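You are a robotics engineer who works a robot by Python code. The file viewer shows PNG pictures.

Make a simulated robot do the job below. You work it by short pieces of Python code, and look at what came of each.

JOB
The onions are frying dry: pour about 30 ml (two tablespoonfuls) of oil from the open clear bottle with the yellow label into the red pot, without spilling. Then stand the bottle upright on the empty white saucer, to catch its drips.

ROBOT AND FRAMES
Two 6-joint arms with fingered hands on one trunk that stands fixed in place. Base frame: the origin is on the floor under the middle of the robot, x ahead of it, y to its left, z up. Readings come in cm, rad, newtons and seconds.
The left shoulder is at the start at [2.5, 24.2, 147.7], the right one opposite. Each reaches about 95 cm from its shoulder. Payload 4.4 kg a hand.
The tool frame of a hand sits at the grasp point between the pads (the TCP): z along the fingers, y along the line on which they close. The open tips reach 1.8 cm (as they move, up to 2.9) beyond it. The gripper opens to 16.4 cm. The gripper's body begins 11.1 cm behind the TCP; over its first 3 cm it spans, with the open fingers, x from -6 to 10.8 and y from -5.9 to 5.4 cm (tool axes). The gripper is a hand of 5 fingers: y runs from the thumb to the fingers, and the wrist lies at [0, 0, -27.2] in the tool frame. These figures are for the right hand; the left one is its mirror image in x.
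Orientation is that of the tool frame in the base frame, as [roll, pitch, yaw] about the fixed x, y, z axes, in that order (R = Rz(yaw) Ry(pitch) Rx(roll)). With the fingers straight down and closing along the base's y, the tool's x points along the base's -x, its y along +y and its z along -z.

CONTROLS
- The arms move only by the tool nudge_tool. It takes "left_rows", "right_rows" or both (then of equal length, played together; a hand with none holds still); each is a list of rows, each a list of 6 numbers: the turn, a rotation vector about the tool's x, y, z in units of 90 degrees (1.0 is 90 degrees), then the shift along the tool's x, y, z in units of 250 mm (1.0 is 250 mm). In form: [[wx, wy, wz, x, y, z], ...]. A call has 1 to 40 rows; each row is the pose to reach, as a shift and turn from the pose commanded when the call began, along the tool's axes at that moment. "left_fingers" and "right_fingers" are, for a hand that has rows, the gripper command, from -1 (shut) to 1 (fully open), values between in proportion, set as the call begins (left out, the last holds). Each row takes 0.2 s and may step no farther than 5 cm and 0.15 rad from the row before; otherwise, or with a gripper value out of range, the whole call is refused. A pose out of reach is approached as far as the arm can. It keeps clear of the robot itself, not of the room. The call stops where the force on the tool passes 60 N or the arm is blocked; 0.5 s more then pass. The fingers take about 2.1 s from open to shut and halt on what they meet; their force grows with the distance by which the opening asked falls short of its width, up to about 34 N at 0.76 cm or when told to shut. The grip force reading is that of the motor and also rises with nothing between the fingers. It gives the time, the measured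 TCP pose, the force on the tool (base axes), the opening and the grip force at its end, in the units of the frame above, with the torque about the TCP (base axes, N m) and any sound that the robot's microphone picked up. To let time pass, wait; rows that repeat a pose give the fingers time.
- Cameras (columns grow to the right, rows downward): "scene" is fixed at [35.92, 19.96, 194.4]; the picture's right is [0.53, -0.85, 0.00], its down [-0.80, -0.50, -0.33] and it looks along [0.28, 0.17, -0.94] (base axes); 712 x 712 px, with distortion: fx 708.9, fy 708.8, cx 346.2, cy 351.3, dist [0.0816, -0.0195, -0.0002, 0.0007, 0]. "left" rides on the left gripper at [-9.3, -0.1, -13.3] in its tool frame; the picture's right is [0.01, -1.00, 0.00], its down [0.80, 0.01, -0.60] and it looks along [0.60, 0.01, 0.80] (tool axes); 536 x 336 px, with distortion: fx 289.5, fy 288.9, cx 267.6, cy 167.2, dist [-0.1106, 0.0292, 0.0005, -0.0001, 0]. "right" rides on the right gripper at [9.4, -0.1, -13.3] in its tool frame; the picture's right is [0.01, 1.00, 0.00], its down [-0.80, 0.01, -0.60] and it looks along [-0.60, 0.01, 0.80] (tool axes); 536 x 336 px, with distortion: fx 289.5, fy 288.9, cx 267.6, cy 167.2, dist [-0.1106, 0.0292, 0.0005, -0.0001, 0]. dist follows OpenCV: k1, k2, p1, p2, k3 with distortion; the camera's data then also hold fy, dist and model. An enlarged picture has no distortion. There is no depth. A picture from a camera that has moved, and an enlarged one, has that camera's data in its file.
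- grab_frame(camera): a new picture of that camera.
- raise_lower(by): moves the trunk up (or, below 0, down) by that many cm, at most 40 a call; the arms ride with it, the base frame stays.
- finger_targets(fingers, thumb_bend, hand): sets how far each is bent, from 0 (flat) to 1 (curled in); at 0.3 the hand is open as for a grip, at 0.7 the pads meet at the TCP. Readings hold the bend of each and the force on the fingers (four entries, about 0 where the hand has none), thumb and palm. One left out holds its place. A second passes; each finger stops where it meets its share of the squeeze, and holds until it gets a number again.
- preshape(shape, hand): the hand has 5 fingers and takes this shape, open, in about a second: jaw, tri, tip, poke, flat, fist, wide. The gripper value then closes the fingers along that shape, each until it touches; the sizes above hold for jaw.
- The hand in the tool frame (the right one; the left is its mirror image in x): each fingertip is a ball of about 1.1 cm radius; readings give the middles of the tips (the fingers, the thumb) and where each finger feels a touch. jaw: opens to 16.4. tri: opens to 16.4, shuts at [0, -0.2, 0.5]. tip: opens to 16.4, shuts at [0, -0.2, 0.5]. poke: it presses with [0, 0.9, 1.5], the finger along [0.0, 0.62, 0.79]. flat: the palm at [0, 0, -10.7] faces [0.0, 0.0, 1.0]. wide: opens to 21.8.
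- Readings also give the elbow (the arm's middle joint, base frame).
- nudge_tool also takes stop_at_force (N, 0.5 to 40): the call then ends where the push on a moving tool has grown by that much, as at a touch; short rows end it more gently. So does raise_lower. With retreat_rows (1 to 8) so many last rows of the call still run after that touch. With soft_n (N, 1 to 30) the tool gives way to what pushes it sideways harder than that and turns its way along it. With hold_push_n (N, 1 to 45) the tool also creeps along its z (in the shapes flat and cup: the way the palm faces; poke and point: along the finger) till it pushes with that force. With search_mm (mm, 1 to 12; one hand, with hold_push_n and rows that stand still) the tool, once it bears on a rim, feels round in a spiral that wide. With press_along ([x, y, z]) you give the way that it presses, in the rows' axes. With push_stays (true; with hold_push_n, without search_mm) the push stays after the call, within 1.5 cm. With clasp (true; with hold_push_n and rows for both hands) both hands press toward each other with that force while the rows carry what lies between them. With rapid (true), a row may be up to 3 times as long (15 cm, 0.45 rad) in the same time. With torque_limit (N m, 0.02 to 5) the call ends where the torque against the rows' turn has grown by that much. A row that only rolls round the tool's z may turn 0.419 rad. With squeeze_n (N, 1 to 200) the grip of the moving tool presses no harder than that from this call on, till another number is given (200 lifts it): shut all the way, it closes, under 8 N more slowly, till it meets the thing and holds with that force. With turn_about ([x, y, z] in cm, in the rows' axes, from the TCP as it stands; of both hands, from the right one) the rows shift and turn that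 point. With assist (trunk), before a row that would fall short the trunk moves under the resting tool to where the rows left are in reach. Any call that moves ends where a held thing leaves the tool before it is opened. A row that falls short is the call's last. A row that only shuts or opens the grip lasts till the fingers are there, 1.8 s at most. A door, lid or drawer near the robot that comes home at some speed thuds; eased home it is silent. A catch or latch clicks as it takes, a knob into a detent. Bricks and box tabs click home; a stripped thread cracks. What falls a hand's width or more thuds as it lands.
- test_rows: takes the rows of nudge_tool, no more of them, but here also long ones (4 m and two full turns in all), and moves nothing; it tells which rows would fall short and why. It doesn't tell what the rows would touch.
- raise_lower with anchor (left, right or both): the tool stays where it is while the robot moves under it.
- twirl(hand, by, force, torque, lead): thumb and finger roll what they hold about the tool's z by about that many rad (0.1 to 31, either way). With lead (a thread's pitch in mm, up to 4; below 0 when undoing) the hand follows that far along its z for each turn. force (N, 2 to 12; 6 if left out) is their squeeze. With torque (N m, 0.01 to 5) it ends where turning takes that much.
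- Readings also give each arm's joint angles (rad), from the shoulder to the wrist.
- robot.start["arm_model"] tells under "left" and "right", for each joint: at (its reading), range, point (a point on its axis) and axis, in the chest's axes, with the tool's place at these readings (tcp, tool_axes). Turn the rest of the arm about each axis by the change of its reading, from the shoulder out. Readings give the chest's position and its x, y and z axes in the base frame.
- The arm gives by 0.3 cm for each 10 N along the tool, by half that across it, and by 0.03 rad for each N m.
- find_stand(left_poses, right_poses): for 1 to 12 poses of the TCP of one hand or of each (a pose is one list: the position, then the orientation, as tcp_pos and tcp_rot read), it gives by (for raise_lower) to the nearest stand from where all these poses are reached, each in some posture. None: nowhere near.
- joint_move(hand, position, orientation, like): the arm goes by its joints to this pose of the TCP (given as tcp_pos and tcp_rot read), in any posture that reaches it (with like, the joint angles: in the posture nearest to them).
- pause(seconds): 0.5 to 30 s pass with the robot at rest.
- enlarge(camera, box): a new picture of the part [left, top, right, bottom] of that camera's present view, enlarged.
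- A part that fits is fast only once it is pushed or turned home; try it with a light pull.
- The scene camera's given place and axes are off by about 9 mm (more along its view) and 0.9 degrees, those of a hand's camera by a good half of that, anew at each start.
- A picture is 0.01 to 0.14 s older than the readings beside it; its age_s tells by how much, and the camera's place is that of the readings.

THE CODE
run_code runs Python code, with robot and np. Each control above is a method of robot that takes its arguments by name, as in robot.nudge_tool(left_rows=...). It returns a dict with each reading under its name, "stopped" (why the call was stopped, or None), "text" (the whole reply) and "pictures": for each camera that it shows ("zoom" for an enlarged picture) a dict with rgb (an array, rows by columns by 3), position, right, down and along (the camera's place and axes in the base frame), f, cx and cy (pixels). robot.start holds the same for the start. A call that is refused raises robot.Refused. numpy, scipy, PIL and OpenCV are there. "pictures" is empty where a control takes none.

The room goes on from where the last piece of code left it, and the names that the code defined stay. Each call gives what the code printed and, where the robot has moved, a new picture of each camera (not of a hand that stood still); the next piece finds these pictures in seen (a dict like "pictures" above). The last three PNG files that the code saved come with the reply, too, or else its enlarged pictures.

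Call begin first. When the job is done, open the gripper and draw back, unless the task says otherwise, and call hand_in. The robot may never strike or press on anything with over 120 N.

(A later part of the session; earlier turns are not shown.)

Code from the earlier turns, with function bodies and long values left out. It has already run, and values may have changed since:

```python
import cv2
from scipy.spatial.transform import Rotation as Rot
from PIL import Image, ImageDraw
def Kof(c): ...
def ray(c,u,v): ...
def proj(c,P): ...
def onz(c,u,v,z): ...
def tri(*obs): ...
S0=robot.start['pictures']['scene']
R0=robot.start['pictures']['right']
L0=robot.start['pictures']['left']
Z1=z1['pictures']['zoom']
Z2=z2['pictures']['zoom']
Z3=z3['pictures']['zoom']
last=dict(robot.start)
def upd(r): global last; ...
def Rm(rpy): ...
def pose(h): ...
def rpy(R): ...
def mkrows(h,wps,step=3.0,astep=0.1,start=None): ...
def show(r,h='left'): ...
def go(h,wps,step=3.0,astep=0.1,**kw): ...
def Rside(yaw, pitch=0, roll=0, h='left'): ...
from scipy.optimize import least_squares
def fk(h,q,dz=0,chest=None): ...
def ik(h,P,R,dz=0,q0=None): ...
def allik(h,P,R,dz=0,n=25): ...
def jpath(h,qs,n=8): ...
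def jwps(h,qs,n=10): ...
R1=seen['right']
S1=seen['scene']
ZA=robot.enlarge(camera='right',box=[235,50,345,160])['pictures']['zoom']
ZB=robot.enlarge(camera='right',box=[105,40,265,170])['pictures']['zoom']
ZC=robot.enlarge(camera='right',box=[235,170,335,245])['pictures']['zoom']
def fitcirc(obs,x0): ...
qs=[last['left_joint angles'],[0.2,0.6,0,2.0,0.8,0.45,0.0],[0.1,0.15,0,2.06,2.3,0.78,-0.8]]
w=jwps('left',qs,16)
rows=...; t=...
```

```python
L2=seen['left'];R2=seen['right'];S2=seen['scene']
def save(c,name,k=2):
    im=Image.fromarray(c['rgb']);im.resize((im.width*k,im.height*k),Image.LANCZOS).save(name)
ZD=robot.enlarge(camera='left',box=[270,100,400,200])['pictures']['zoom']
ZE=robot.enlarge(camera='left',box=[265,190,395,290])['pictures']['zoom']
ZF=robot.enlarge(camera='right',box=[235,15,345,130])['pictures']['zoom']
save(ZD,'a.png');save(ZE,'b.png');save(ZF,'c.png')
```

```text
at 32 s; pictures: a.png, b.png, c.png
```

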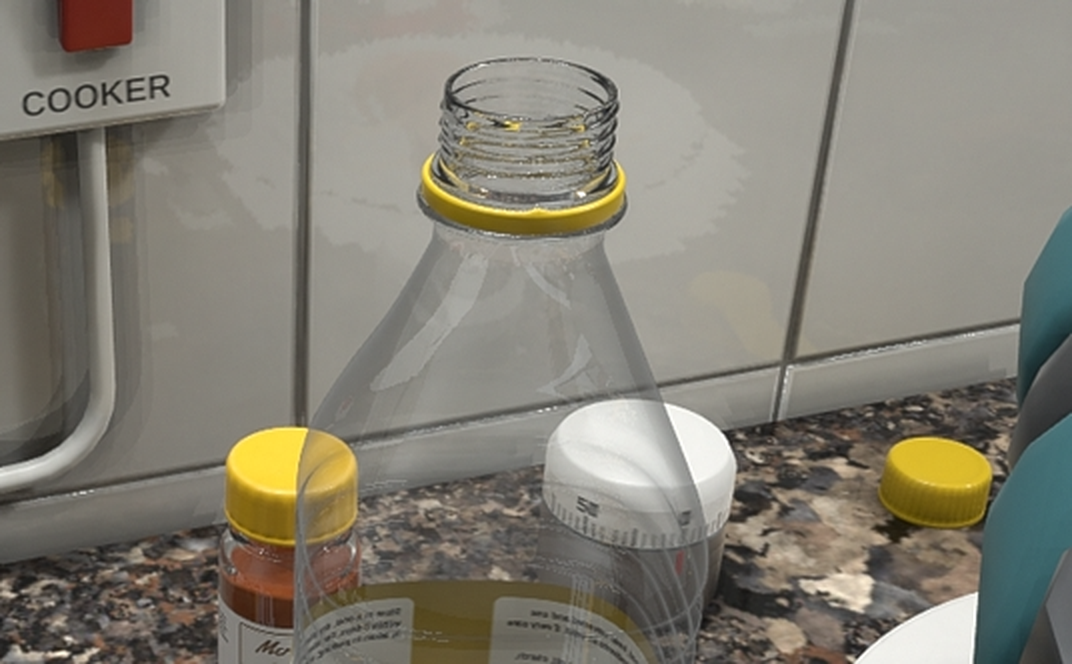

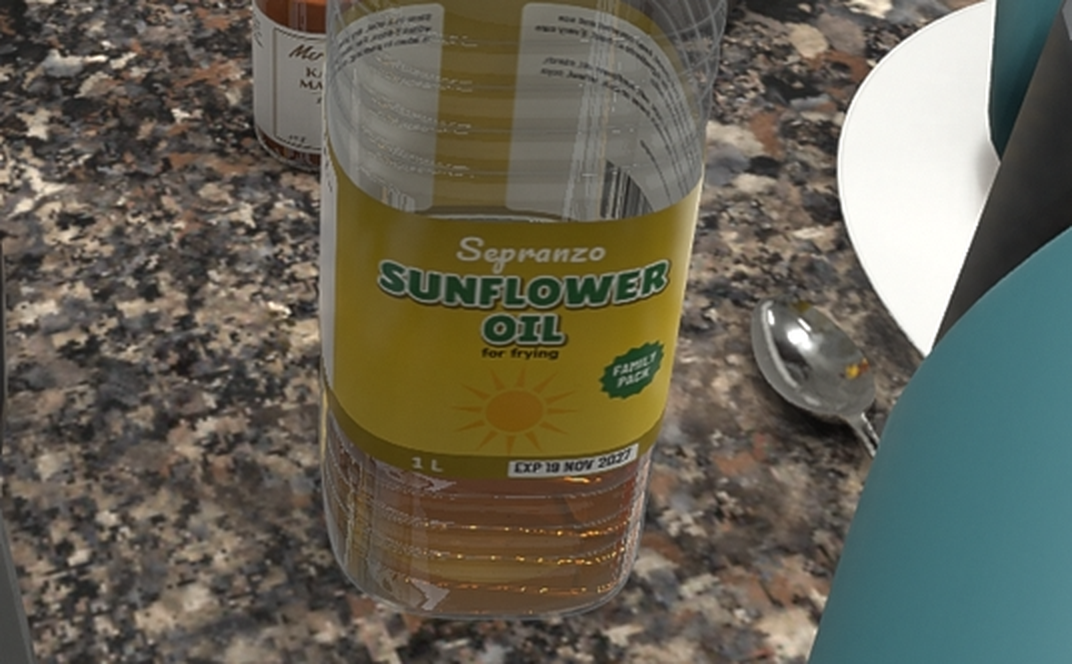

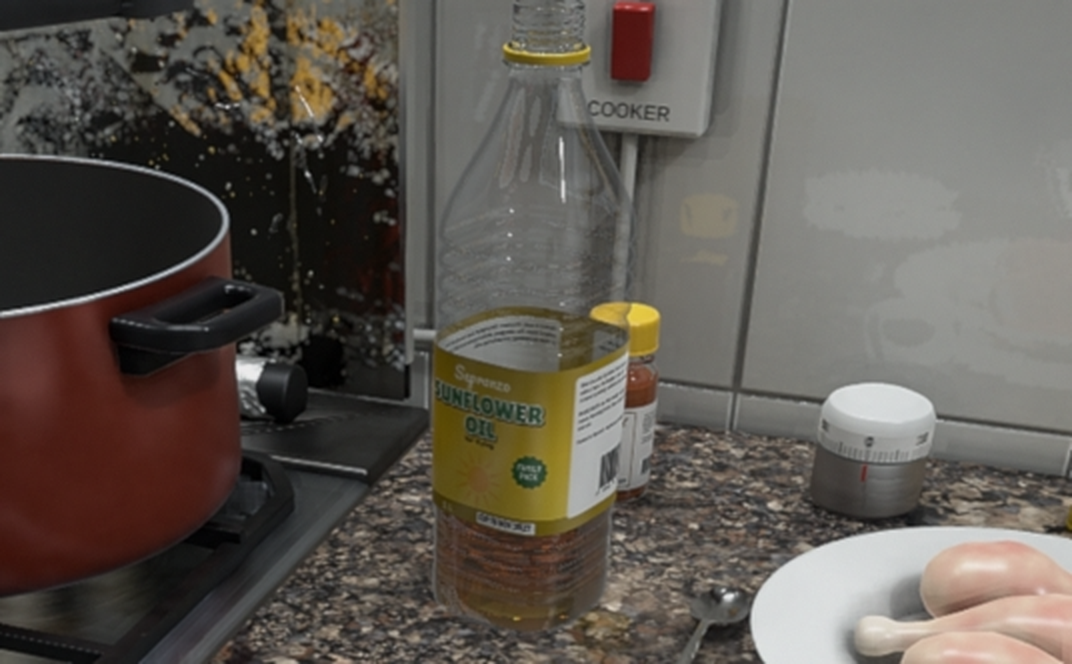

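```python
ZG=robot.enlarge(camera='scene',box=[315,185,425,305])['pictures']['zoom']
# observations: (picture, which camera, u, v)
OBS={'mouth':[(Z1,'s',331,203),(ZA,'r',270,24),(ZD,'l',531/2,88/2)],
'spice':[(Z1,'s',244,115),(ZA,'r',309,148),(ZD,'l',292/2,457/2),(ZF,'r',625/2,312/2)],
'saucer':[(Z3,'s',368,388),(ZC,'r',259,175),(R0,'r',340,52),(R2,'r',284,177)],
'spoon':[(Z3,'s',322,112),(ZC,'r',370,16)],
'switch':[(S1,'s',319,69.5),(ZF,'r',633/2,42/2),(L2,'l',268.5,96)],
'cap':[(S0,'s',494.5,143.5),(R0,'r',379,234),(ZD,'l',937/2,466/2),(R1,'r',385,129.5)],
'spat':[(ZB,'r',96,131),(L0,'l',145,46),(S2,'s',98,424)],
'sun':[(Z1,'s',301,571),(ZE,'l',513/2,411/2),(ZF,'r',482/2,480/2)],
'badge':[(Z1,'s',371,554),(ZE,'l',631/2,369/2),(ZF,'r',529/2,472/2),(ZA,'r',262,243)],
'ball1':[(S0,'s',631,195),(R0,'r',291,244),(L2,'l',512,186)],
'ball2':[(S0,'s',666,187),(R0,'r',275,253)],
'stain':[(S0,'s',648,16),(L2,'l',467,89)],
}
CAL={k:np.zeros(6) for k in 'slr'}
def cal(c,k,x=None):
    x=CAL[k] if x is None else x
    A=np.stack([c['right'],c['down'],c['along']],1);d=dict(c)
    d['position']=np.array(c['position'])+A@x[:3];B=A@Rot.from_rotvec(x[3:]).as_matrix()
    d['right'],d['down'],d['along']=B.T
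    return d
def bundle():
    names=list(OBS);P0=np.array([tri(*[(c,u,v) for c,k,u,v in OBS[n]])[0] for n in names])
    def f(x):
        X={k:x[6*i:6*i+6] for i,k in enumerate('slr')};P=x[18:].reshape(-1,3);out=[]
        for n,p in zip(names,P):
            for c,k,u,v in OBS[n]:
                o,r=ray(cal(c,k,X[k]),u,v);d=p-o
                out+=list((d-r*(d@r))/(0.15 if c['f']>800 else 0.3))
        for k,s in zip('slr',[1,.55,.55]): out+=list(X[k][:3]/(0.6*s))+list(X[k][3:]/(0.01*s))
        return np.array(out)
    s=least_squares(f,np.r_[np.zeros(18),P0.ravel()],x_scale='jac')
    for i,k in enumerate('slr'): CAL[k]=s.x[6*i:6*i+6];print(k,CAL[k][:3],np.degrees(CAL[k][3:]))
    PT={}
    for n in names:
        PT[n],e=tri(*[(cal(c,k),u,v) for c,k,u,v in OBS[n]]);print(n,PT[n],e)
    return PT
PT=bundle()
pot,e=fitcirc([(cal(Z2,'s'),[(350,77),(577,280),(89,310),(340,515),(470,465),(160,155),(500,135)]),(cal(ZB,'r'),[(152,143),(406,122),(300,87),(250,180),(350,165),(200,103)]),(cal(L2,'l'),[(208,230),(140,176),(180,186),(195,275),(165,313)])],[56,64,104,15]);print('pot',pot,e)
print('saucer rim',fitcirc([(cal(Z3,'s'),[(226,380),(365,243),(380,528)]),(cal(ZC,'r'),[(117,157),(405,170),(255,61),(262,267)])],[66,19,90,7]))
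print('saucer ring',fitcirc([(cal(Z3,'s'),[(302,388),(434,388),(368,324),(368,453)]),(cal(ZC,'r'),[(194,175),(325,177),(259,127),(259,222)])],[66,19,90,3]))
print('handle near',tri((cal(Z2,'s'),640,328),(cal(L2,'l'),243,266)),'far',tri((cal(Z2,'s'),640,237),(cal(L2,'l'),245,228)))
print('stove corner',tri((cal(S2,'s'),347,556),(cal(R2,'r'),160,202)))
```

```text
s [ 0.012 -0.317 -0.433] [ 0.32   0.532 -0.043]
l [0.158 0.273 0.043] [-0.005  0.01   0.195]
r [-0.149  0.366  0.019] [-0.522 -0.248  0.335]
mouth [ 80.457  42.388 115.924] [0.06, 0.07, 0.12]
spice [91.564 52.072 98.958] [0.03, 0.04, 0.04, 0.03]
saucer [67.271 18.972 88.98 ] [0.16, 0.15, 0.11, 0.18]
spoon [79.645 28.38  88.917] [0.09, 0.09]
switch [ 96.437  61.045 110.443] [0.17, 0.13, 0.06]
cap [113.967  36.55   90.261] [0.15, 0.09, 0.13, 0.15]
spat [ 38.019  55.945 109.74 ] [0.17, 0.13, 0.22]
sun [77.015 40.51  96.342] [0.11, 0.02, 0.09]
badge [78.523 38.435 97.327] [0.02, 0.01, 0.07, 0.07]
ball1 [114.949  12.655  92.547] [0.05, 0.11, 0.09]
ball2 [119.94    8.475  91.641] [0.05, 0.05]
stain [134.56   24.975 106.193] [0.12, 0.12]
pot [ 57.279  63.898 104.235  14.982] 0.35292665302501547
saucer rim (array([67.301, 18.942, 90.691,  7.407]), np.float64(0.03099536262891167))
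saucer ring (array([67.315, 18.96 , 89.373,  3.41 ]), np.float64(0.032527438072301074))
handle near (array([ 65.393,  46.367, 103.136]), [0.03, 0.03]) far (array([ 71.046,  50.074, 102.249]), [0.01, 0.01])
stove corner (array([42.171, 22.46 , 88.302]), [0.14, 0.14])
at 32 s; pictures: 032_zoom.png
```

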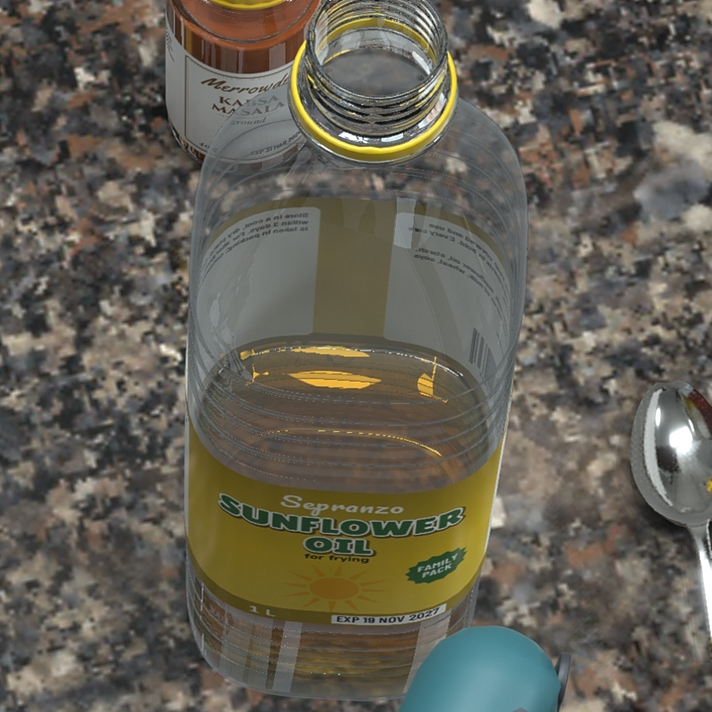

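```python
B0=np.array([80.46,42.39,88.5]);YAW=26
fw=np.array([np.cos(np.radians(YAW)),np.sin(np.radians(YAW)),0]);lf=np.array([-fw[1],fw[0],0]);up=np.array([0,0,1.])
pre=B0-13*fw-2.5*lf
r=go('left',[(pre+up*30,Rside(YAW))],step=2,astep=0.06,left_fingers=0.45)
print(r['left_fingertips'])
rows=mkrows('left',[(pre+up*11.5,Rside(YAW)),(B0+up*11.5,Rside(YAW))],2)
print(robot.test_rows(left_rows=rows)['text'])
```

```text
stopped None t 34.5
  tcp_pos [69.98, 34.53, 118.46]
  tcp_rot [1.87, 1.564, 2.327]
  ft_force [-0.7, -0.5, -0.3]
  torque [0.01, 0.0, 0.0]
  width 11.87
  finger_force 0.0
  joint angles [0.29, 0.061, 0.0, 1.829, 2.325, 0.754, -0.836]
  elbow [15.6, 25.76, 104.91]
[[-4.36, 6.97, 0.67], [-1.38, 7.01, 0.68], [1.39, 6.99, 0.71], [4.27, 6.97, 0.77], [-0.06, -7.27, 0.24]]
every row is in reach
left fingertips at the last pose, as now bent (base frame): [[78.1, 49.0, 104.2], [78.1, 49.0, 101.3], [78.1, 49.0, 98.5], [78.1, 49.0, 95.6], [84.0, 36.0, 100.0]]
at 35 s; pictures: scene, left
```

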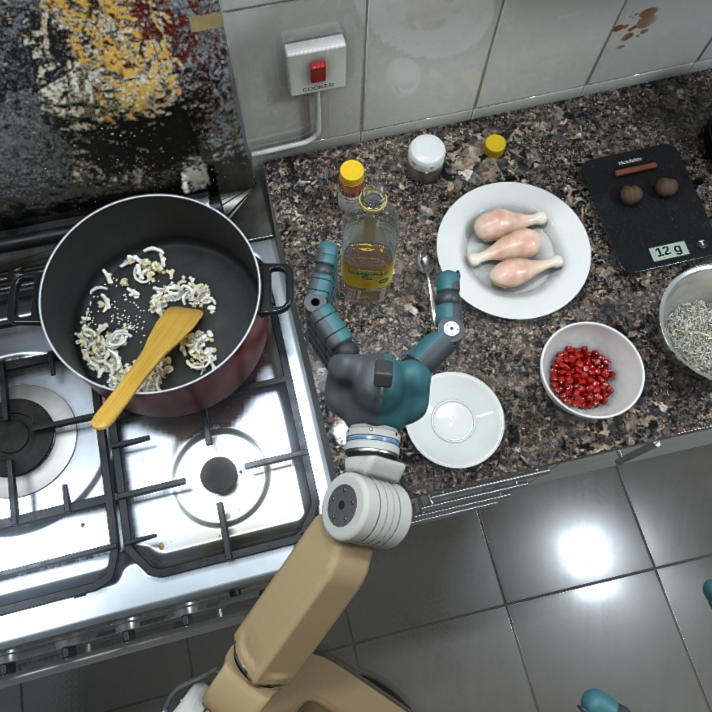

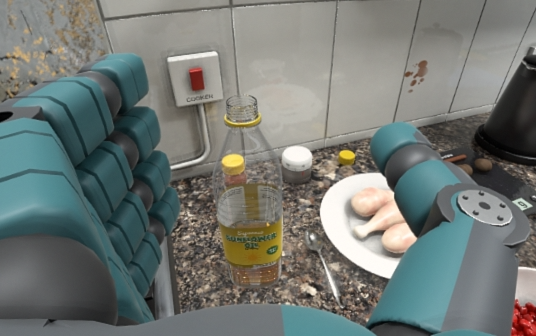

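```python
L3=seen['left'];S3=seen['scene']
p,R=pose('left')
for uv in [(305,301),(328,243),(320,330),(462,328),(450,272),(330,380),(430,380)]:
    z=123 if uv[0]<400 else 119
    print(uv,R.T@(onz(cal(S3,'s'),*uv,z)-p))
ZH=robot.enlarge(camera='left',box=[190,175,320,290])['pictures']['zoom']
ZI=robot.enlarge(camera='left',box=[190,88,310,165])['pictures']['zoom']
save(ZH,'a.png');save(ZI,'b.png')
print(proj(cal(ZI,'l'),PT['mouth'])*2,proj(cal(ZH,'l'),[PT['sun'],PT['badge']])*2)
```

```text
(305, 301) [-4.471  8.794 -6.127]
(328, 243) [-4.497  7.003  1.231]
(320, 330) [-4.477  6.787 -9.371]
(462, 328) [-0.588 -9.167 -6.009]
(450, 272) [-0.59  -7.465  0.948]
(330, 380) [ -4.477   5.129 -14.918]
(430, 380) [ -0.553  -5.861 -12.604]
[[468.199 111.81 ]] [[524.556 464.758]
 [635.595 419.179]]
at 35 s; pictures: a.png, b.png
```

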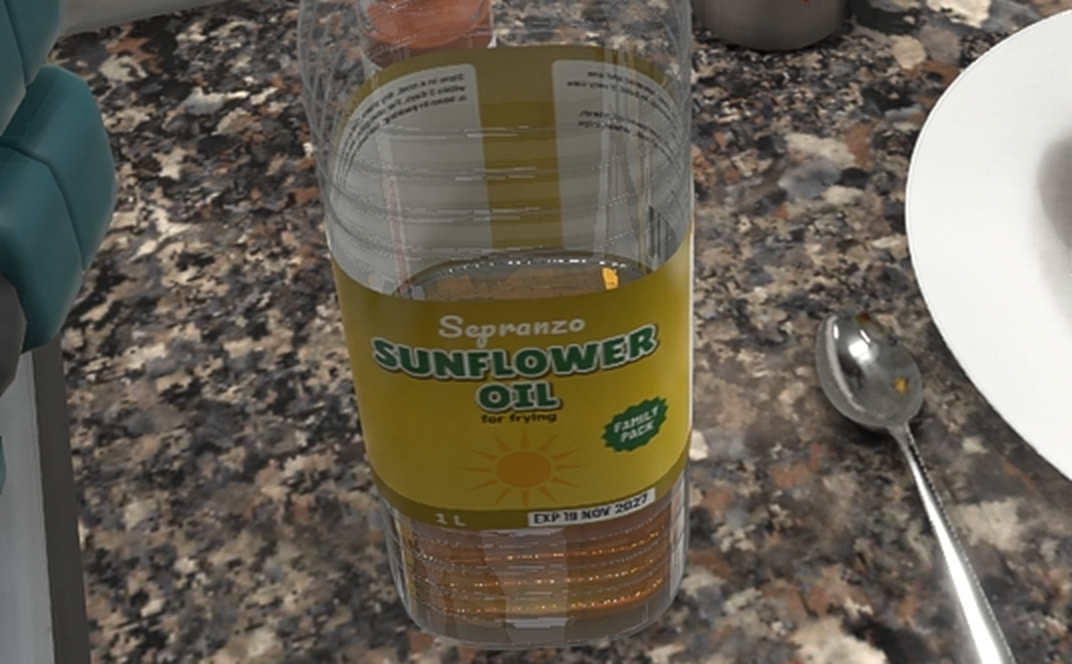

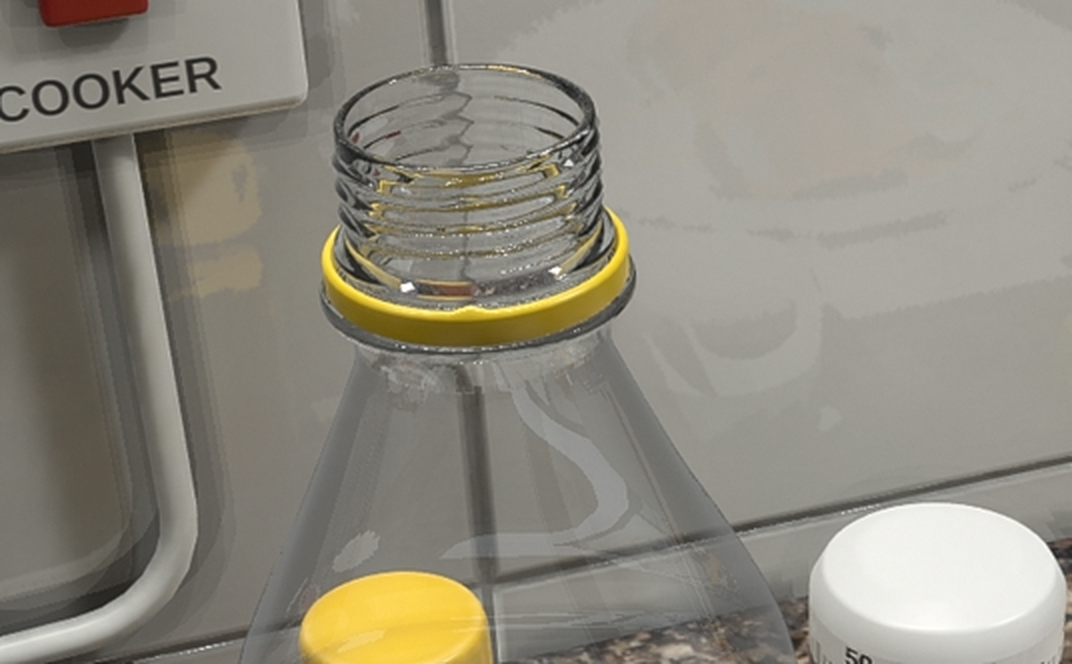

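```python
OBS['mouth'].append((ZI,'l',466/2,115/2));OBS['sun']+= [(ZH,'l',524/2,468/2),(ZG,'s',334,587)];OBS['badge']+=[(ZH,'l',635/2,423/2),(ZG,'s',436,566)]
OBS['stripe']=[(ZH,'l',514/2,46/2),(ZD,'l',452/2,581/2),(ZG,'s',358,199)]
OBS['stain'].append((L3,'l',421,66));OBS['cap'].append((L3,'l',346.5,155));OBS['switch'].append((L3,'l',196.5,78))
PT=bundle()
d=PT['stripe']-PT['sun'];print(np.degrees(np.arctan2(d[1],d[0])),np.linalg.norm(d[:2]),(PT['stripe']+PT['sun'])/2)
YAW=29.5
B0=np.array([PT['mouth'][0],PT['mouth'][1],88.5])
fw=np.array([np.cos(np.radians(YAW)),np.sin(np.radians(YAW)),0]);lf=np.array([-fw[1],fw[0],0])
pre=B0-11*fw-2.0*lf
r=go('left',[(pre+up*29,Rside(YAW)),(pre+up*11.5,Rside(YAW))],step=1.5,astep=0.06,stop_at_force=8)
```

```text
s [ 0.03  -0.337 -0.403] [ 0.293  0.538 -0.061]
l [0.162 0.249 0.04 ] [-0.012  0.041  0.259]
r [-0.156  0.362  0.024] [-0.513 -0.257  0.329]
mouth [ 80.413  42.35  115.951] [0.06, 0.07, 0.12, 0.02]
spice [91.499 52.012 99.013] [0.03, 0.04, 0.04, 0.04]
saucer [67.24  18.94  89.039] [0.17, 0.16, 0.1, 0.19]
spoon [79.597 28.342 88.984] [0.08, 0.08]
switch [ 96.352  60.975 110.503] [0.18, 0.13, 0.07, 0.06]
cap [113.858  36.482  90.297] [0.18, 0.08, 0.1, 0.18, 0.13]
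spat [ 38.026  55.889 109.767] [0.18, 0.13, 0.21]
sun [76.976 40.488 96.373] [0.09, 0.04, 0.09, 0.03, 0.03]
badge [78.465 38.403 97.366] [0.02, 0.04, 0.06, 0.09, 0.04, 0.04]
ball1 [114.909  12.629  92.549] [0.07, 0.11, 0.07]
ball2 [119.919   8.457  91.633] [0.05, 0.05]
stain [134.423  25.011 106.269] [0.17, 0.04, 0.16]
stripe [ 84.064  44.3   102.02 ] [0.08, 0.07, 0.03]
28.27114560752989 8.048143944706565 [80.52  42.394 99.197]
stopped None t 42.7
  tcp_pos [71.99, 35.11, 100.03]
  tcp_rot [1.835, 1.568, 2.349]
  ft_force [-0.1, 0.8, -0.6]
  torque [0.03, 0.0, 0.02]
  width 11.87
  finger_force 0.0
  joint angles [0.291, 0.023, 0.0, 1.25, 1.531, 0.593, 0.087]
  elbow [15.39, 24.43, 104.79]
at 43 s; pictures: scene, left
```

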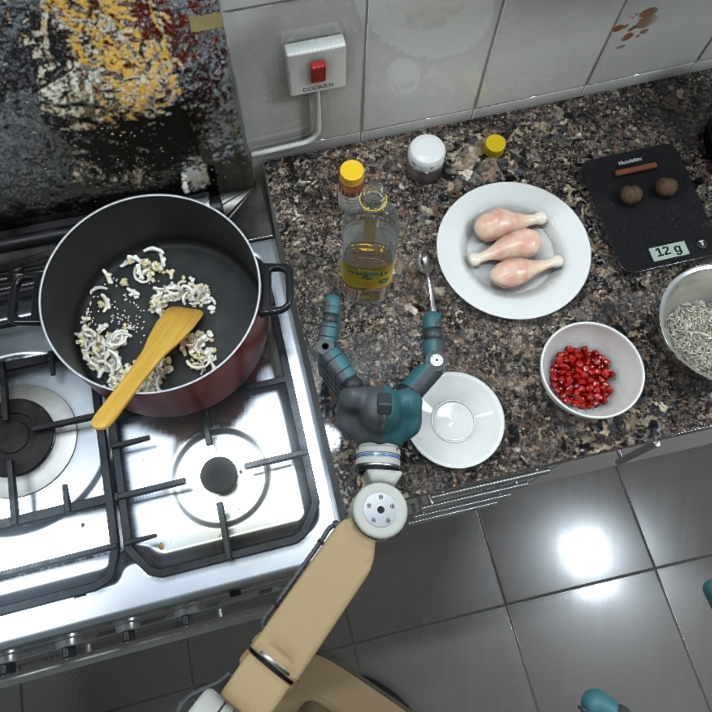

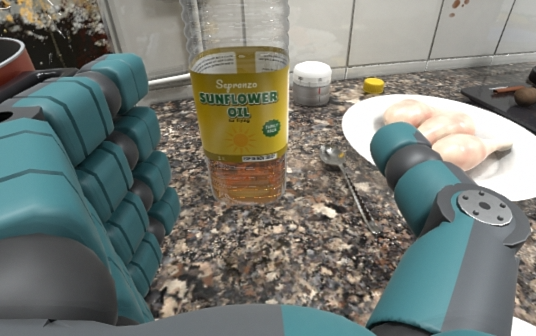

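```python
YAW=28.7
B0=np.array([80.46,42.37,88.5])
fw=np.array([np.cos(np.radians(YAW)),np.sin(np.radians(YAW)),0]);lf=np.array([-fw[1],fw[0],0])
G=B0+up*11.5+0.15*lf
r=go('left',[(G-7*fw-0.9*lf,Rside(YAW)),(G-3*fw-0.6*lf,Rside(YAW)),(G,Rside(YAW))],step=1.0,astep=0.06,stop_at_force=4)
print(r['left_finger forces'])
ZJ=robot.enlarge(camera='scene',box=[260,170,460,390])['pictures']['zoom']
```

```text
stopped None t 48.4
  tcp_pos [80.23, 42.72, 99.82]
  tcp_rot [-1.454, 1.563, -0.952]
  ft_force [-0.2, 0.9, 0.3]
  torque [-0.02, 0.02, 0.03]
  width 11.87
  finger_force 0.0
  joint angles [0.565, 0.201, 0.0, 0.799, 1.41, 0.55, 0.447]
  elbow [24.66, 29.15, 110.27]
[0.1, 0.0, 0.0, 0.0, 0.0, 0.1]
at 48 s; pictures: scene, left, 041_zoom.png
```

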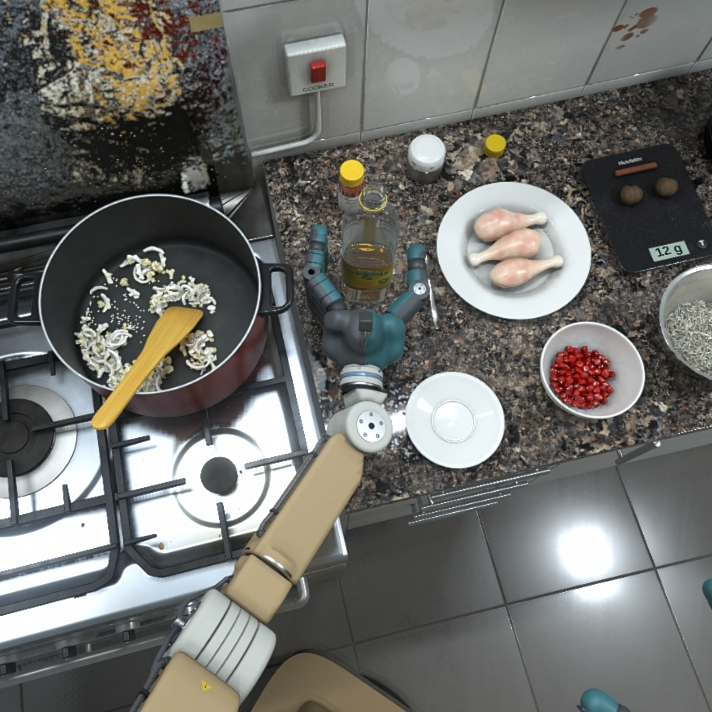

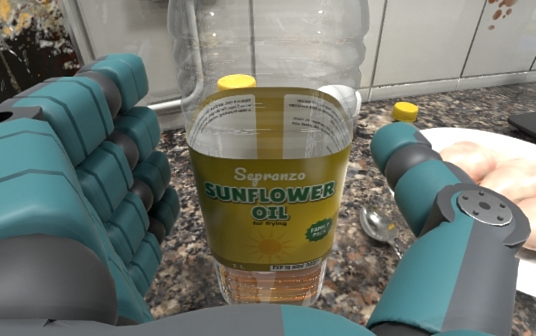

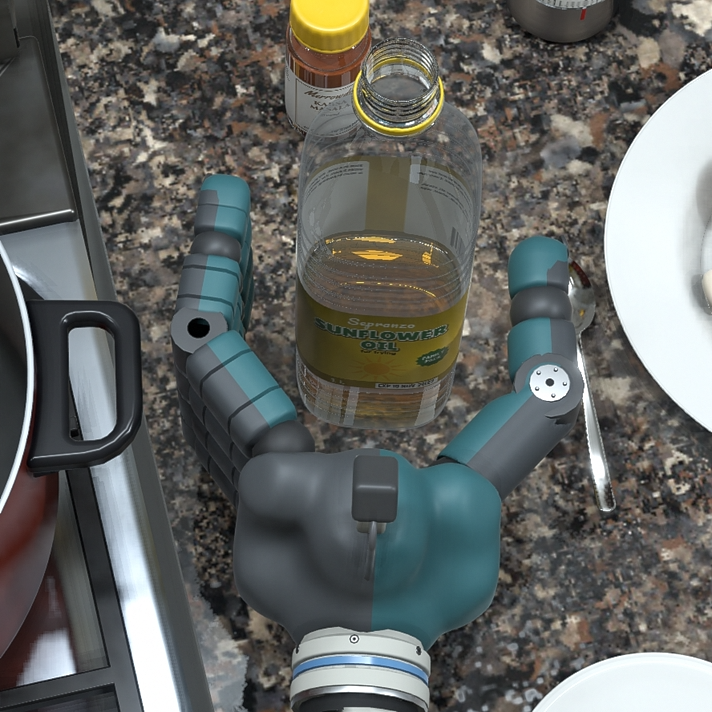

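```python
r=upd(robot.pause(seconds=10));F0=r['left_mean force'];print('zero',F0)
Z6=[0.]*6
r=upd(robot.nudge_tool(left_rows=[Z6]*10,left_fingers=-1,squeeze_n=18));print(r['text'])
ZJ=robot.enlarge(camera='scene',box=[260,170,460,390])['pictures']['zoom']
```

```text
zero [0.02, -0.05, -0.04]
clock: 62.4
left_tcp_pos: [80.33, 42.54, 99.93]
left_tcp_rot: [-1.288, 1.565, -0.789]
left_ft_force: [1.2, -0.7, 0.5]
left_mean force: [0.42, 0.16, 0.08]
left_torque: [0.08, -0.01, 0.01]
left_width: 7.22
left_finger_force: 18.2
left_shape: jaw
left_bend: [0.53, 0.51]
left_finger forces: [3.8, 4.1, 4.4, 4.7, 17.0, 0.0]
left_fingertips: [[-4.3, 4.62, 0.6], [-1.39, 4.58, 0.61], [1.41, 4.61, 0.57], [4.29, 4.58, 0.65], [0.01, -5.2, 0.26]]
left_touch: [[-4.26, 3.7, 0.51], [-1.4, 3.71, 0.52], [1.39, 3.61, 0.45], [4.34, 3.7, 0.46], [-0.02, -4.13, 0.41]]
left_joint angles: [0.565, 0.201, 0.0, 0.799, 1.408, 0.55, 0.447]
left_elbow: [24.66, 29.15, 110.27]
right_tcp_pos: [50.43, -9.94, 117.73]
right_tcp_rot: [-0.241, -1.564, -1.762]
right_ft_force: [-0.4, 0.3, -0.7]
right_mean force: [0.1, 0.01, -0.13]
right_torque: [0.0, 0.02, -0.03]
right_width: 16.37
right_finger_force: 0.1
right_shape: jaw
right_bend: [0.3, 0.3]
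right_finger forces: [0.0, 0.0, 0.1, 0.0, 0.1, 0.1]
right_fingertips: [[4.3, 9.3, 0.71], [1.37, 9.2, 0.66], [-1.41, 9.24, 0.66], [-4.26, 9.27, 0.75], [0.03, -9.52, 0.38]]
right_joint angles: [0.077, 0.457, 0.0, 1.983, 1.775, -0.986, 0.524]
right_elbow: [7.96, -39.73, 106.39]
left joints allow a turn about the tool's z of: [3.491, -2.443]
trunk travel left (down, up): [-62.8, 11.3]
chest position: [0.93, -0.01, 137.72]
chest axes: [[1.0, 0.0, -0.0086], [0.0, 1.0, 0.0001], [0.0086, -0.0001, 1.0]]
at 62 s; pictures: scene, left, 045_zoom.png
```

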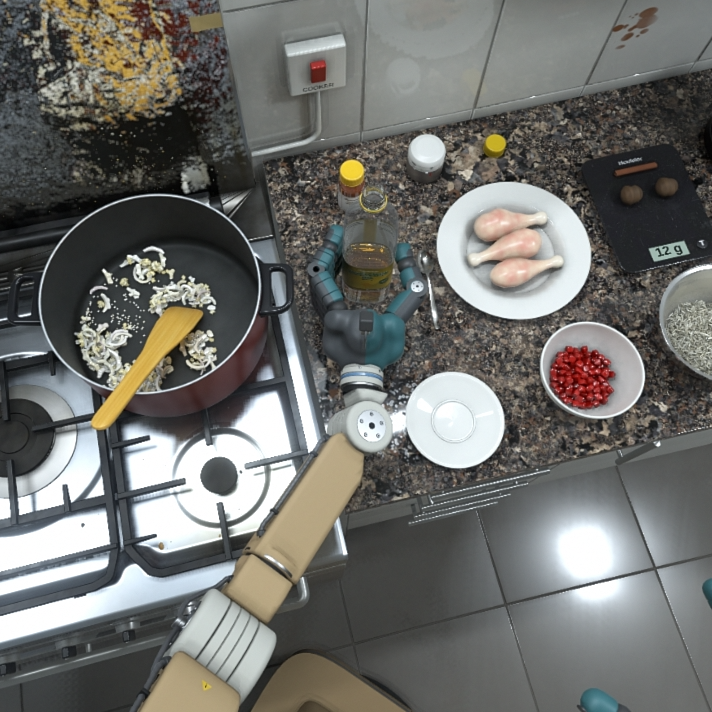

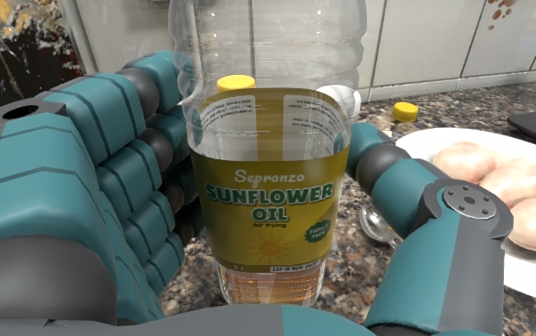

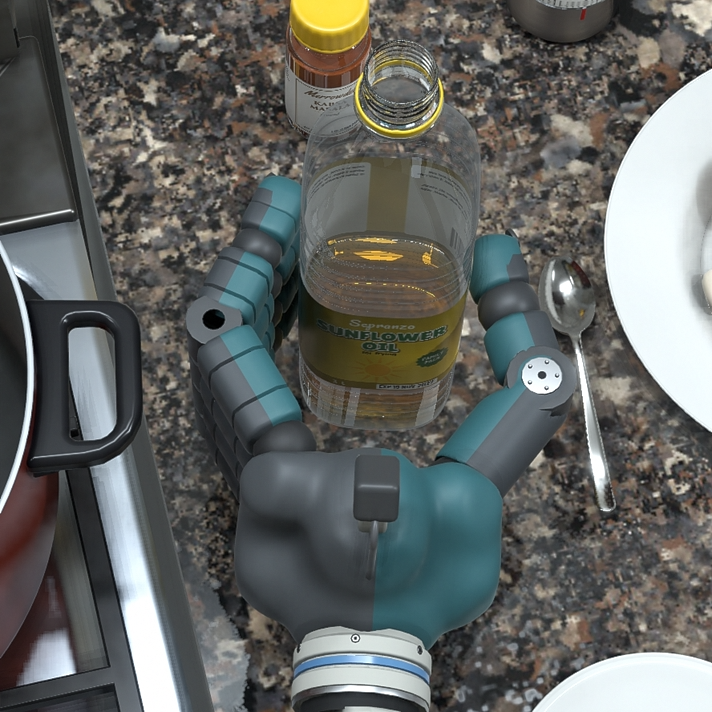

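```python
pG,RG=pose('left');LG=seen['left']
print('mouth in tool',RG.T@(PT['mouth']-pG),'base',RG.T@(B0-pG))
r=go('left',[(pG+up*5,RG)],step=0.8)
print(r['left_finger forces'])
W=[]
for i in range(2):
    r=upd(robot.pause(seconds=20));W.append(r['left_mean force']);print(r['left_mean force'],r['left_torque'],r['left_width'],r['right_mean force'])
pW,RW=pose('left')
LV0=robot.enlarge(camera='scene',box=[312,185,430,303])['pictures']['zoom']
LL0=robot.enlarge(camera='left',box=[175,200,365,320])['pictures']['zoom']
```

```text
mouth in tool [-16.02   -0.295   0.008] base [11.431 -0.148  0.014]
stopped None t 64.2
  tcp_pos [80.2, 42.63, 104.85]
  tcp_rot [-1.714, 1.565, -1.214]
  ft_force [-0.2, -1.3, -2.5]
  torque [-0.02, 0.04, 0.02]
  width 7.21
  finger_force 18.0
  joint angles [0.517, 0.218, 0.0, 1.037, 1.738, 0.536, 0.079]
  elbow [22.93, 30.04, 109.53]
[4.3, 4.2, 4.1, 4.0, 16.8, 0.0]
[-0.02, -0.05, -3.11] [0.01, -0.01, 0.0] 7.21 [-0.02, 0.04, -0.04]
[-0.01, -0.08, -3.1] [0.01, 0.0, 0.01] 7.21 [0.04, 0.03, -0.07]
at 104 s; pictures: scene, left, 050_zoom.png, 051_zoom.png
```

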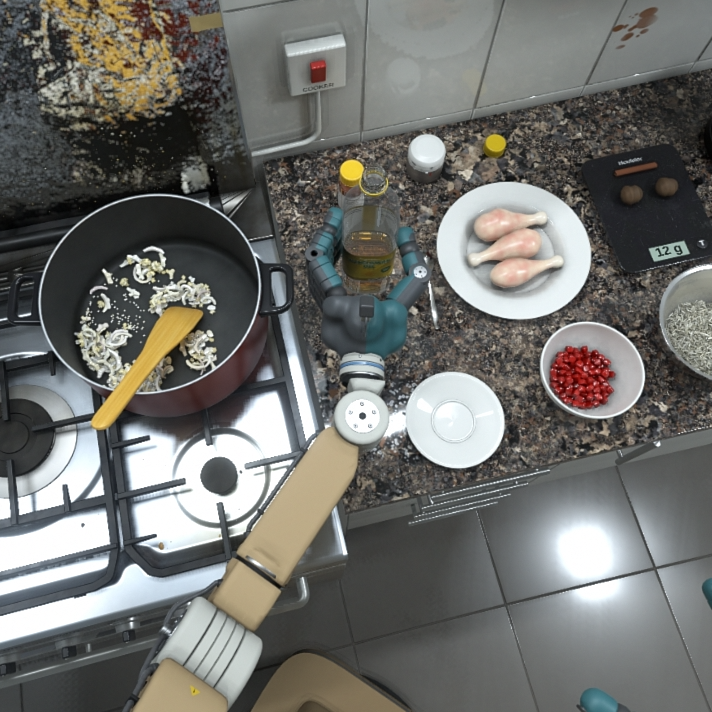

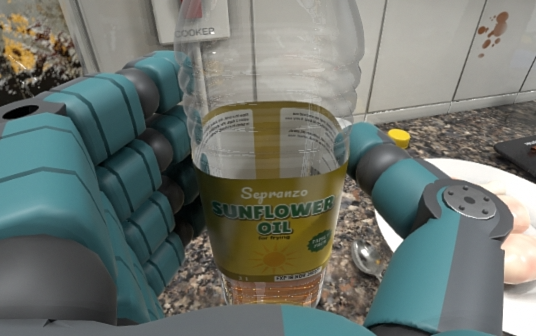

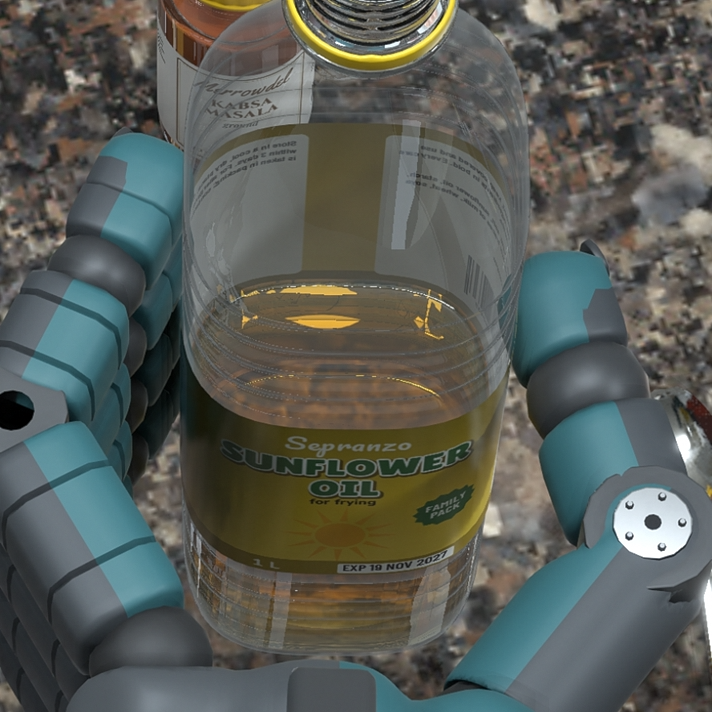

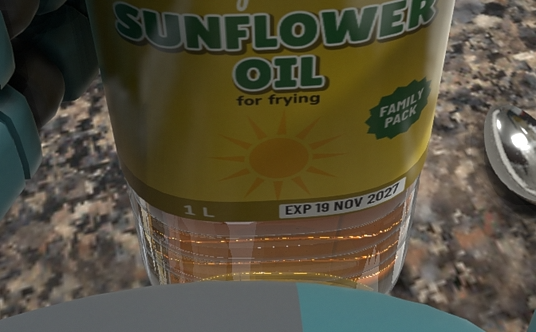

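```python
def shift(a,b,box):
    x0,y0,x1,y1=box
    A=cv2.cvtColor(a['rgb'],cv2.COLOR_RGB2GRAY).astype(np.float32);B=cv2.cvtColor(b['rgb'],cv2.COLOR_RGB2GRAY).astype(np.float32)
    m=cv2.matchTemplate(B,A[y0:y1,x0:x1],cv2.TM_CCOEFF_NORMED);_,s,_,(x,y)=cv2.minMaxLoc(m)
    def sub(a,b,c): return 0.5*(a-c)/(a-2*b+c)
    try: return round(x-x0+sub(*m[y,x-1:x+2]),2),round(y-y0+sub(*m[y-1:y+2,x]),2),round(s,2)
    except Exception: return x-x0,y-y0,s
La=seen['left']
print(shift(LG,La,(215,165,325,228)))
r=upd(robot.pause(seconds=5));print(r['left_mean force'],r['left_finger forces'],r['left_touch'])
LL1=robot.enlarge(camera='left',box=[175,200,365,320])['pictures']['zoom']
print(shift(LL0,LL1,(150,30,400,200)))
```

```text
(np.float32(4.4), np.float32(13.97), 0.58)
[0.07, 0.06, -3.1] [4.3, 4.2, 4.1, 4.1, 16.8, 0.0] [[-4.28, 3.74, 0.59], [-1.39, 3.76, 0.6], [1.37, 3.65, 0.62], [4.32, 3.73, 0.63], [0.0, -4.09, 0.28]]
(np.float32(0.0), np.float32(-0.01), 1.0)
at 109 s; pictures: scene, 054_zoom.png
```

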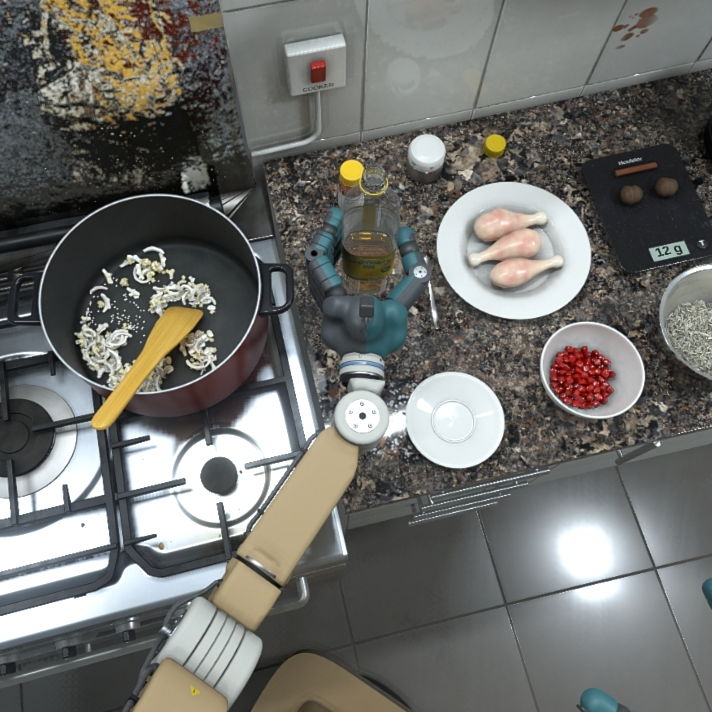

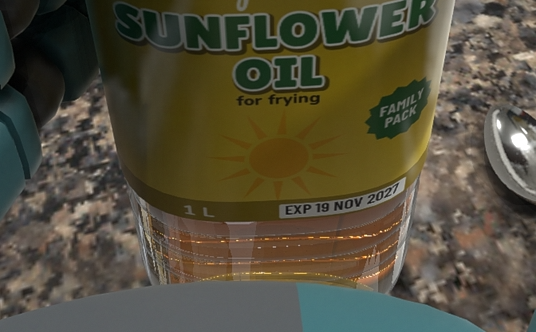

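```python
r=go('left',[(np.array([79.0,41.0,112]),Rside(27)),(np.array([76.5,39.5,117.5]),Rside(25))],step=0.8,astep=0.03)
LL2=robot.enlarge(camera='left',box=[175,200,365,320])['pictures']['zoom']
print(shift(LL0,LL2,(150,30,400,200)),r['left_finger forces'])
p,R=pose('left');m=p+R@np.array([-15.3,-0.3,0])
print(proj(cal(S3,'s'),m),proj(cal(R2,'r'),[m,p,p-up*12]))
u,v=proj(cal(S3,'s'),m)[0]
ZM=robot.enlarge(camera='scene',box=[int(u-70),int(v-30),int(u+70),int(v+110)])['pictures']['zoom']
print(proj(cal(ZM,'s'),m))
for uv in [(172,318),(185,295),(225,290),(185,320),(205,265)]: print(uv,onz(cal(S3,'s'),*uv,92.5))
```

```text
stopped None t 113.3
  tcp_pos [76.54, 39.38, 117.61]
  tcp_rot [0.317, 1.568, 0.753]
  ft_force [0.7, 0.9, -3.4]
  torque [0.0, -0.04, -0.05]
  width 7.21
  finger_force 17.9
  joint angles [0.424, 0.237, 0.0, 1.573, 2.374, 0.679, -0.66]
  elbow [20.33, 31.48, 107.82]
(np.float32(0.02), np.float32(-0.05), 0.76) [4.2, 4.2, 4.3, 4.0, 16.8, 0.1]
[[389.518 142.883]] [[287.728 -75.607]
 [284.033   8.827]
 [282.338  63.059]]
[[357.864 157.5  ]]
(172, 318) [57.762 63.872 92.5  ]
(185, 295) [61.969 64.455 92.5  ]
(225, 290) [65.967 59.669 92.5  ]
(185, 320) [58.543 61.988 92.5  ]
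(205, 265) [67.866 64.822 92.5  ]
at 113 s; pictures: scene, left, 057_zoom.png, 058_zoom.png
```

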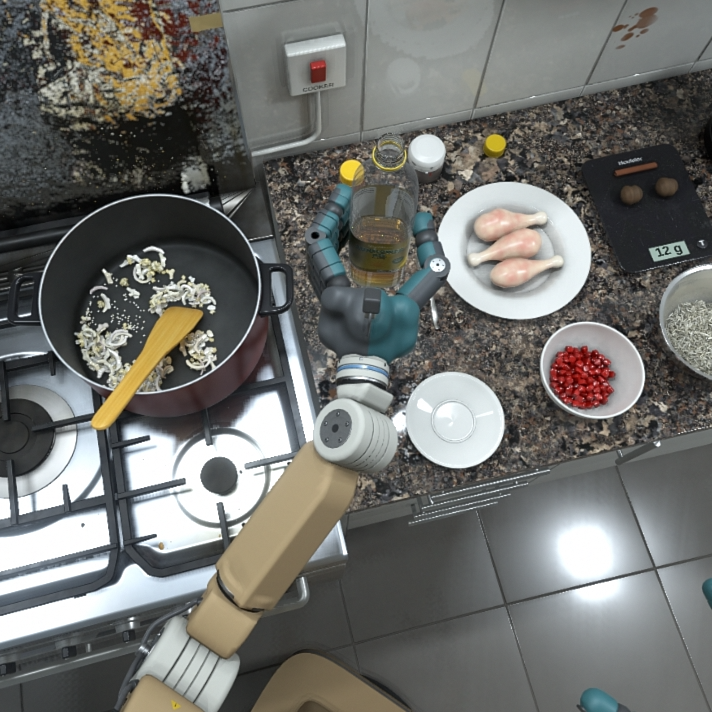

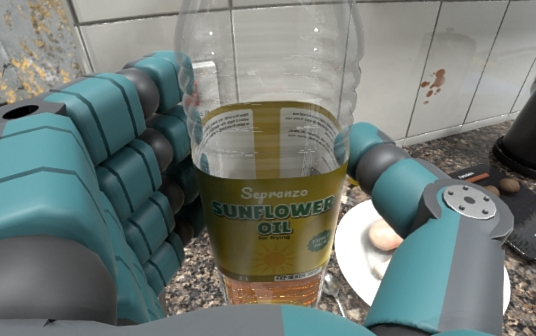

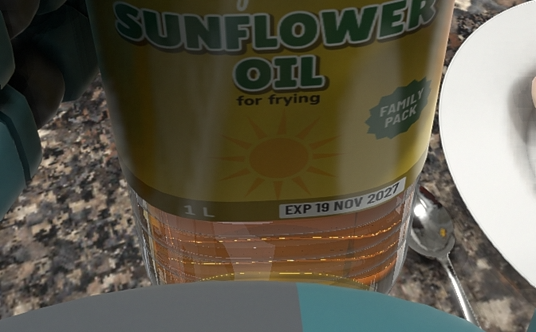

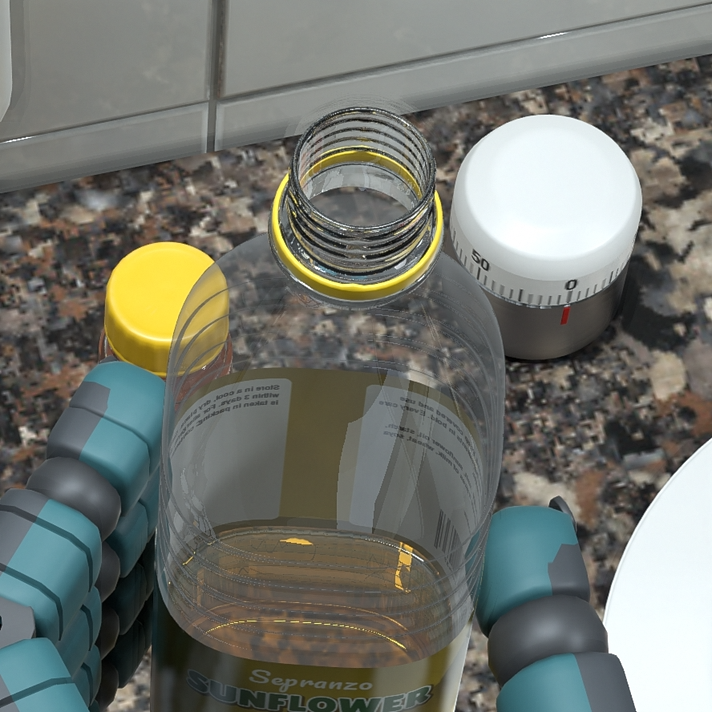

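```python
MT=np.array([-15.2,-0.4,-0.2])
w=[(np.array([73,42.5,118]),Rside(25,0,42)),(np.array([68,47.6,117.3]),Rside(25,0,76))]
rows=mkrows('left',w,1.0,0.036);print(len(rows),robot.test_rows(left_rows=rows)['text'])
r=go('left',w,1.0,0.036)
def state():
    p,R=pose('left');return np.degrees(np.arccos(-R[2,0])),p+R@MT
print(state(),r['left_finger forces'])
r=upd(robot.pause(seconds=15));print(r['left_mean force'])
LL3=robot.enlarge(camera='left',box=[175,200,365,320])['pictures']['zoom']
print(shift(LL0,LL3,(150,30,400,200)))
ZN=robot.enlarge(camera='scene',box=[110,170,370,430])['pictures']['zoom']
ZO=robot.enlarge(camera='right',box=[125,0,305,125])['pictures']['zoom']
```

```text
38 every row is in reach
left fingertips at the last pose, as now bent (base frame): [[66.3, 52.7, 113.9], [67.5, 50.2, 113.2], [68.7, 47.7, 112.5], [69.9, 45.2, 111.8], [68.8, 46.7, 122.3]]
stopped None t 121.8
  tcp_pos [68.07, 47.69, 117.33]
  tcp_rot [-1.573, 0.243, -1.138]
  ft_force [0.6, 0.4, -3.5]
  torque [0.13, 0.12, 0.0]
  width 7.21
  finger_force 17.8
  joint angles [0.185, 0.483, 0.0, 1.822, 2.588, 0.712, 0.709]
  elbow [11.74, 40.29, 107.97]
(np.float64(76.077125578321), array([ 61.742,  60.912, 121.376])) [4.1, 4.4, 4.7, 5.3, 15.6, 0.0]
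[0.06, 0.03, -3.09]
(np.float32(-0.96), np.float32(-0.05), 0.78)
at 137 s; pictures: scene, right, left, 063_zoom.png, 064_zoom.png, 065_zoom.png
```

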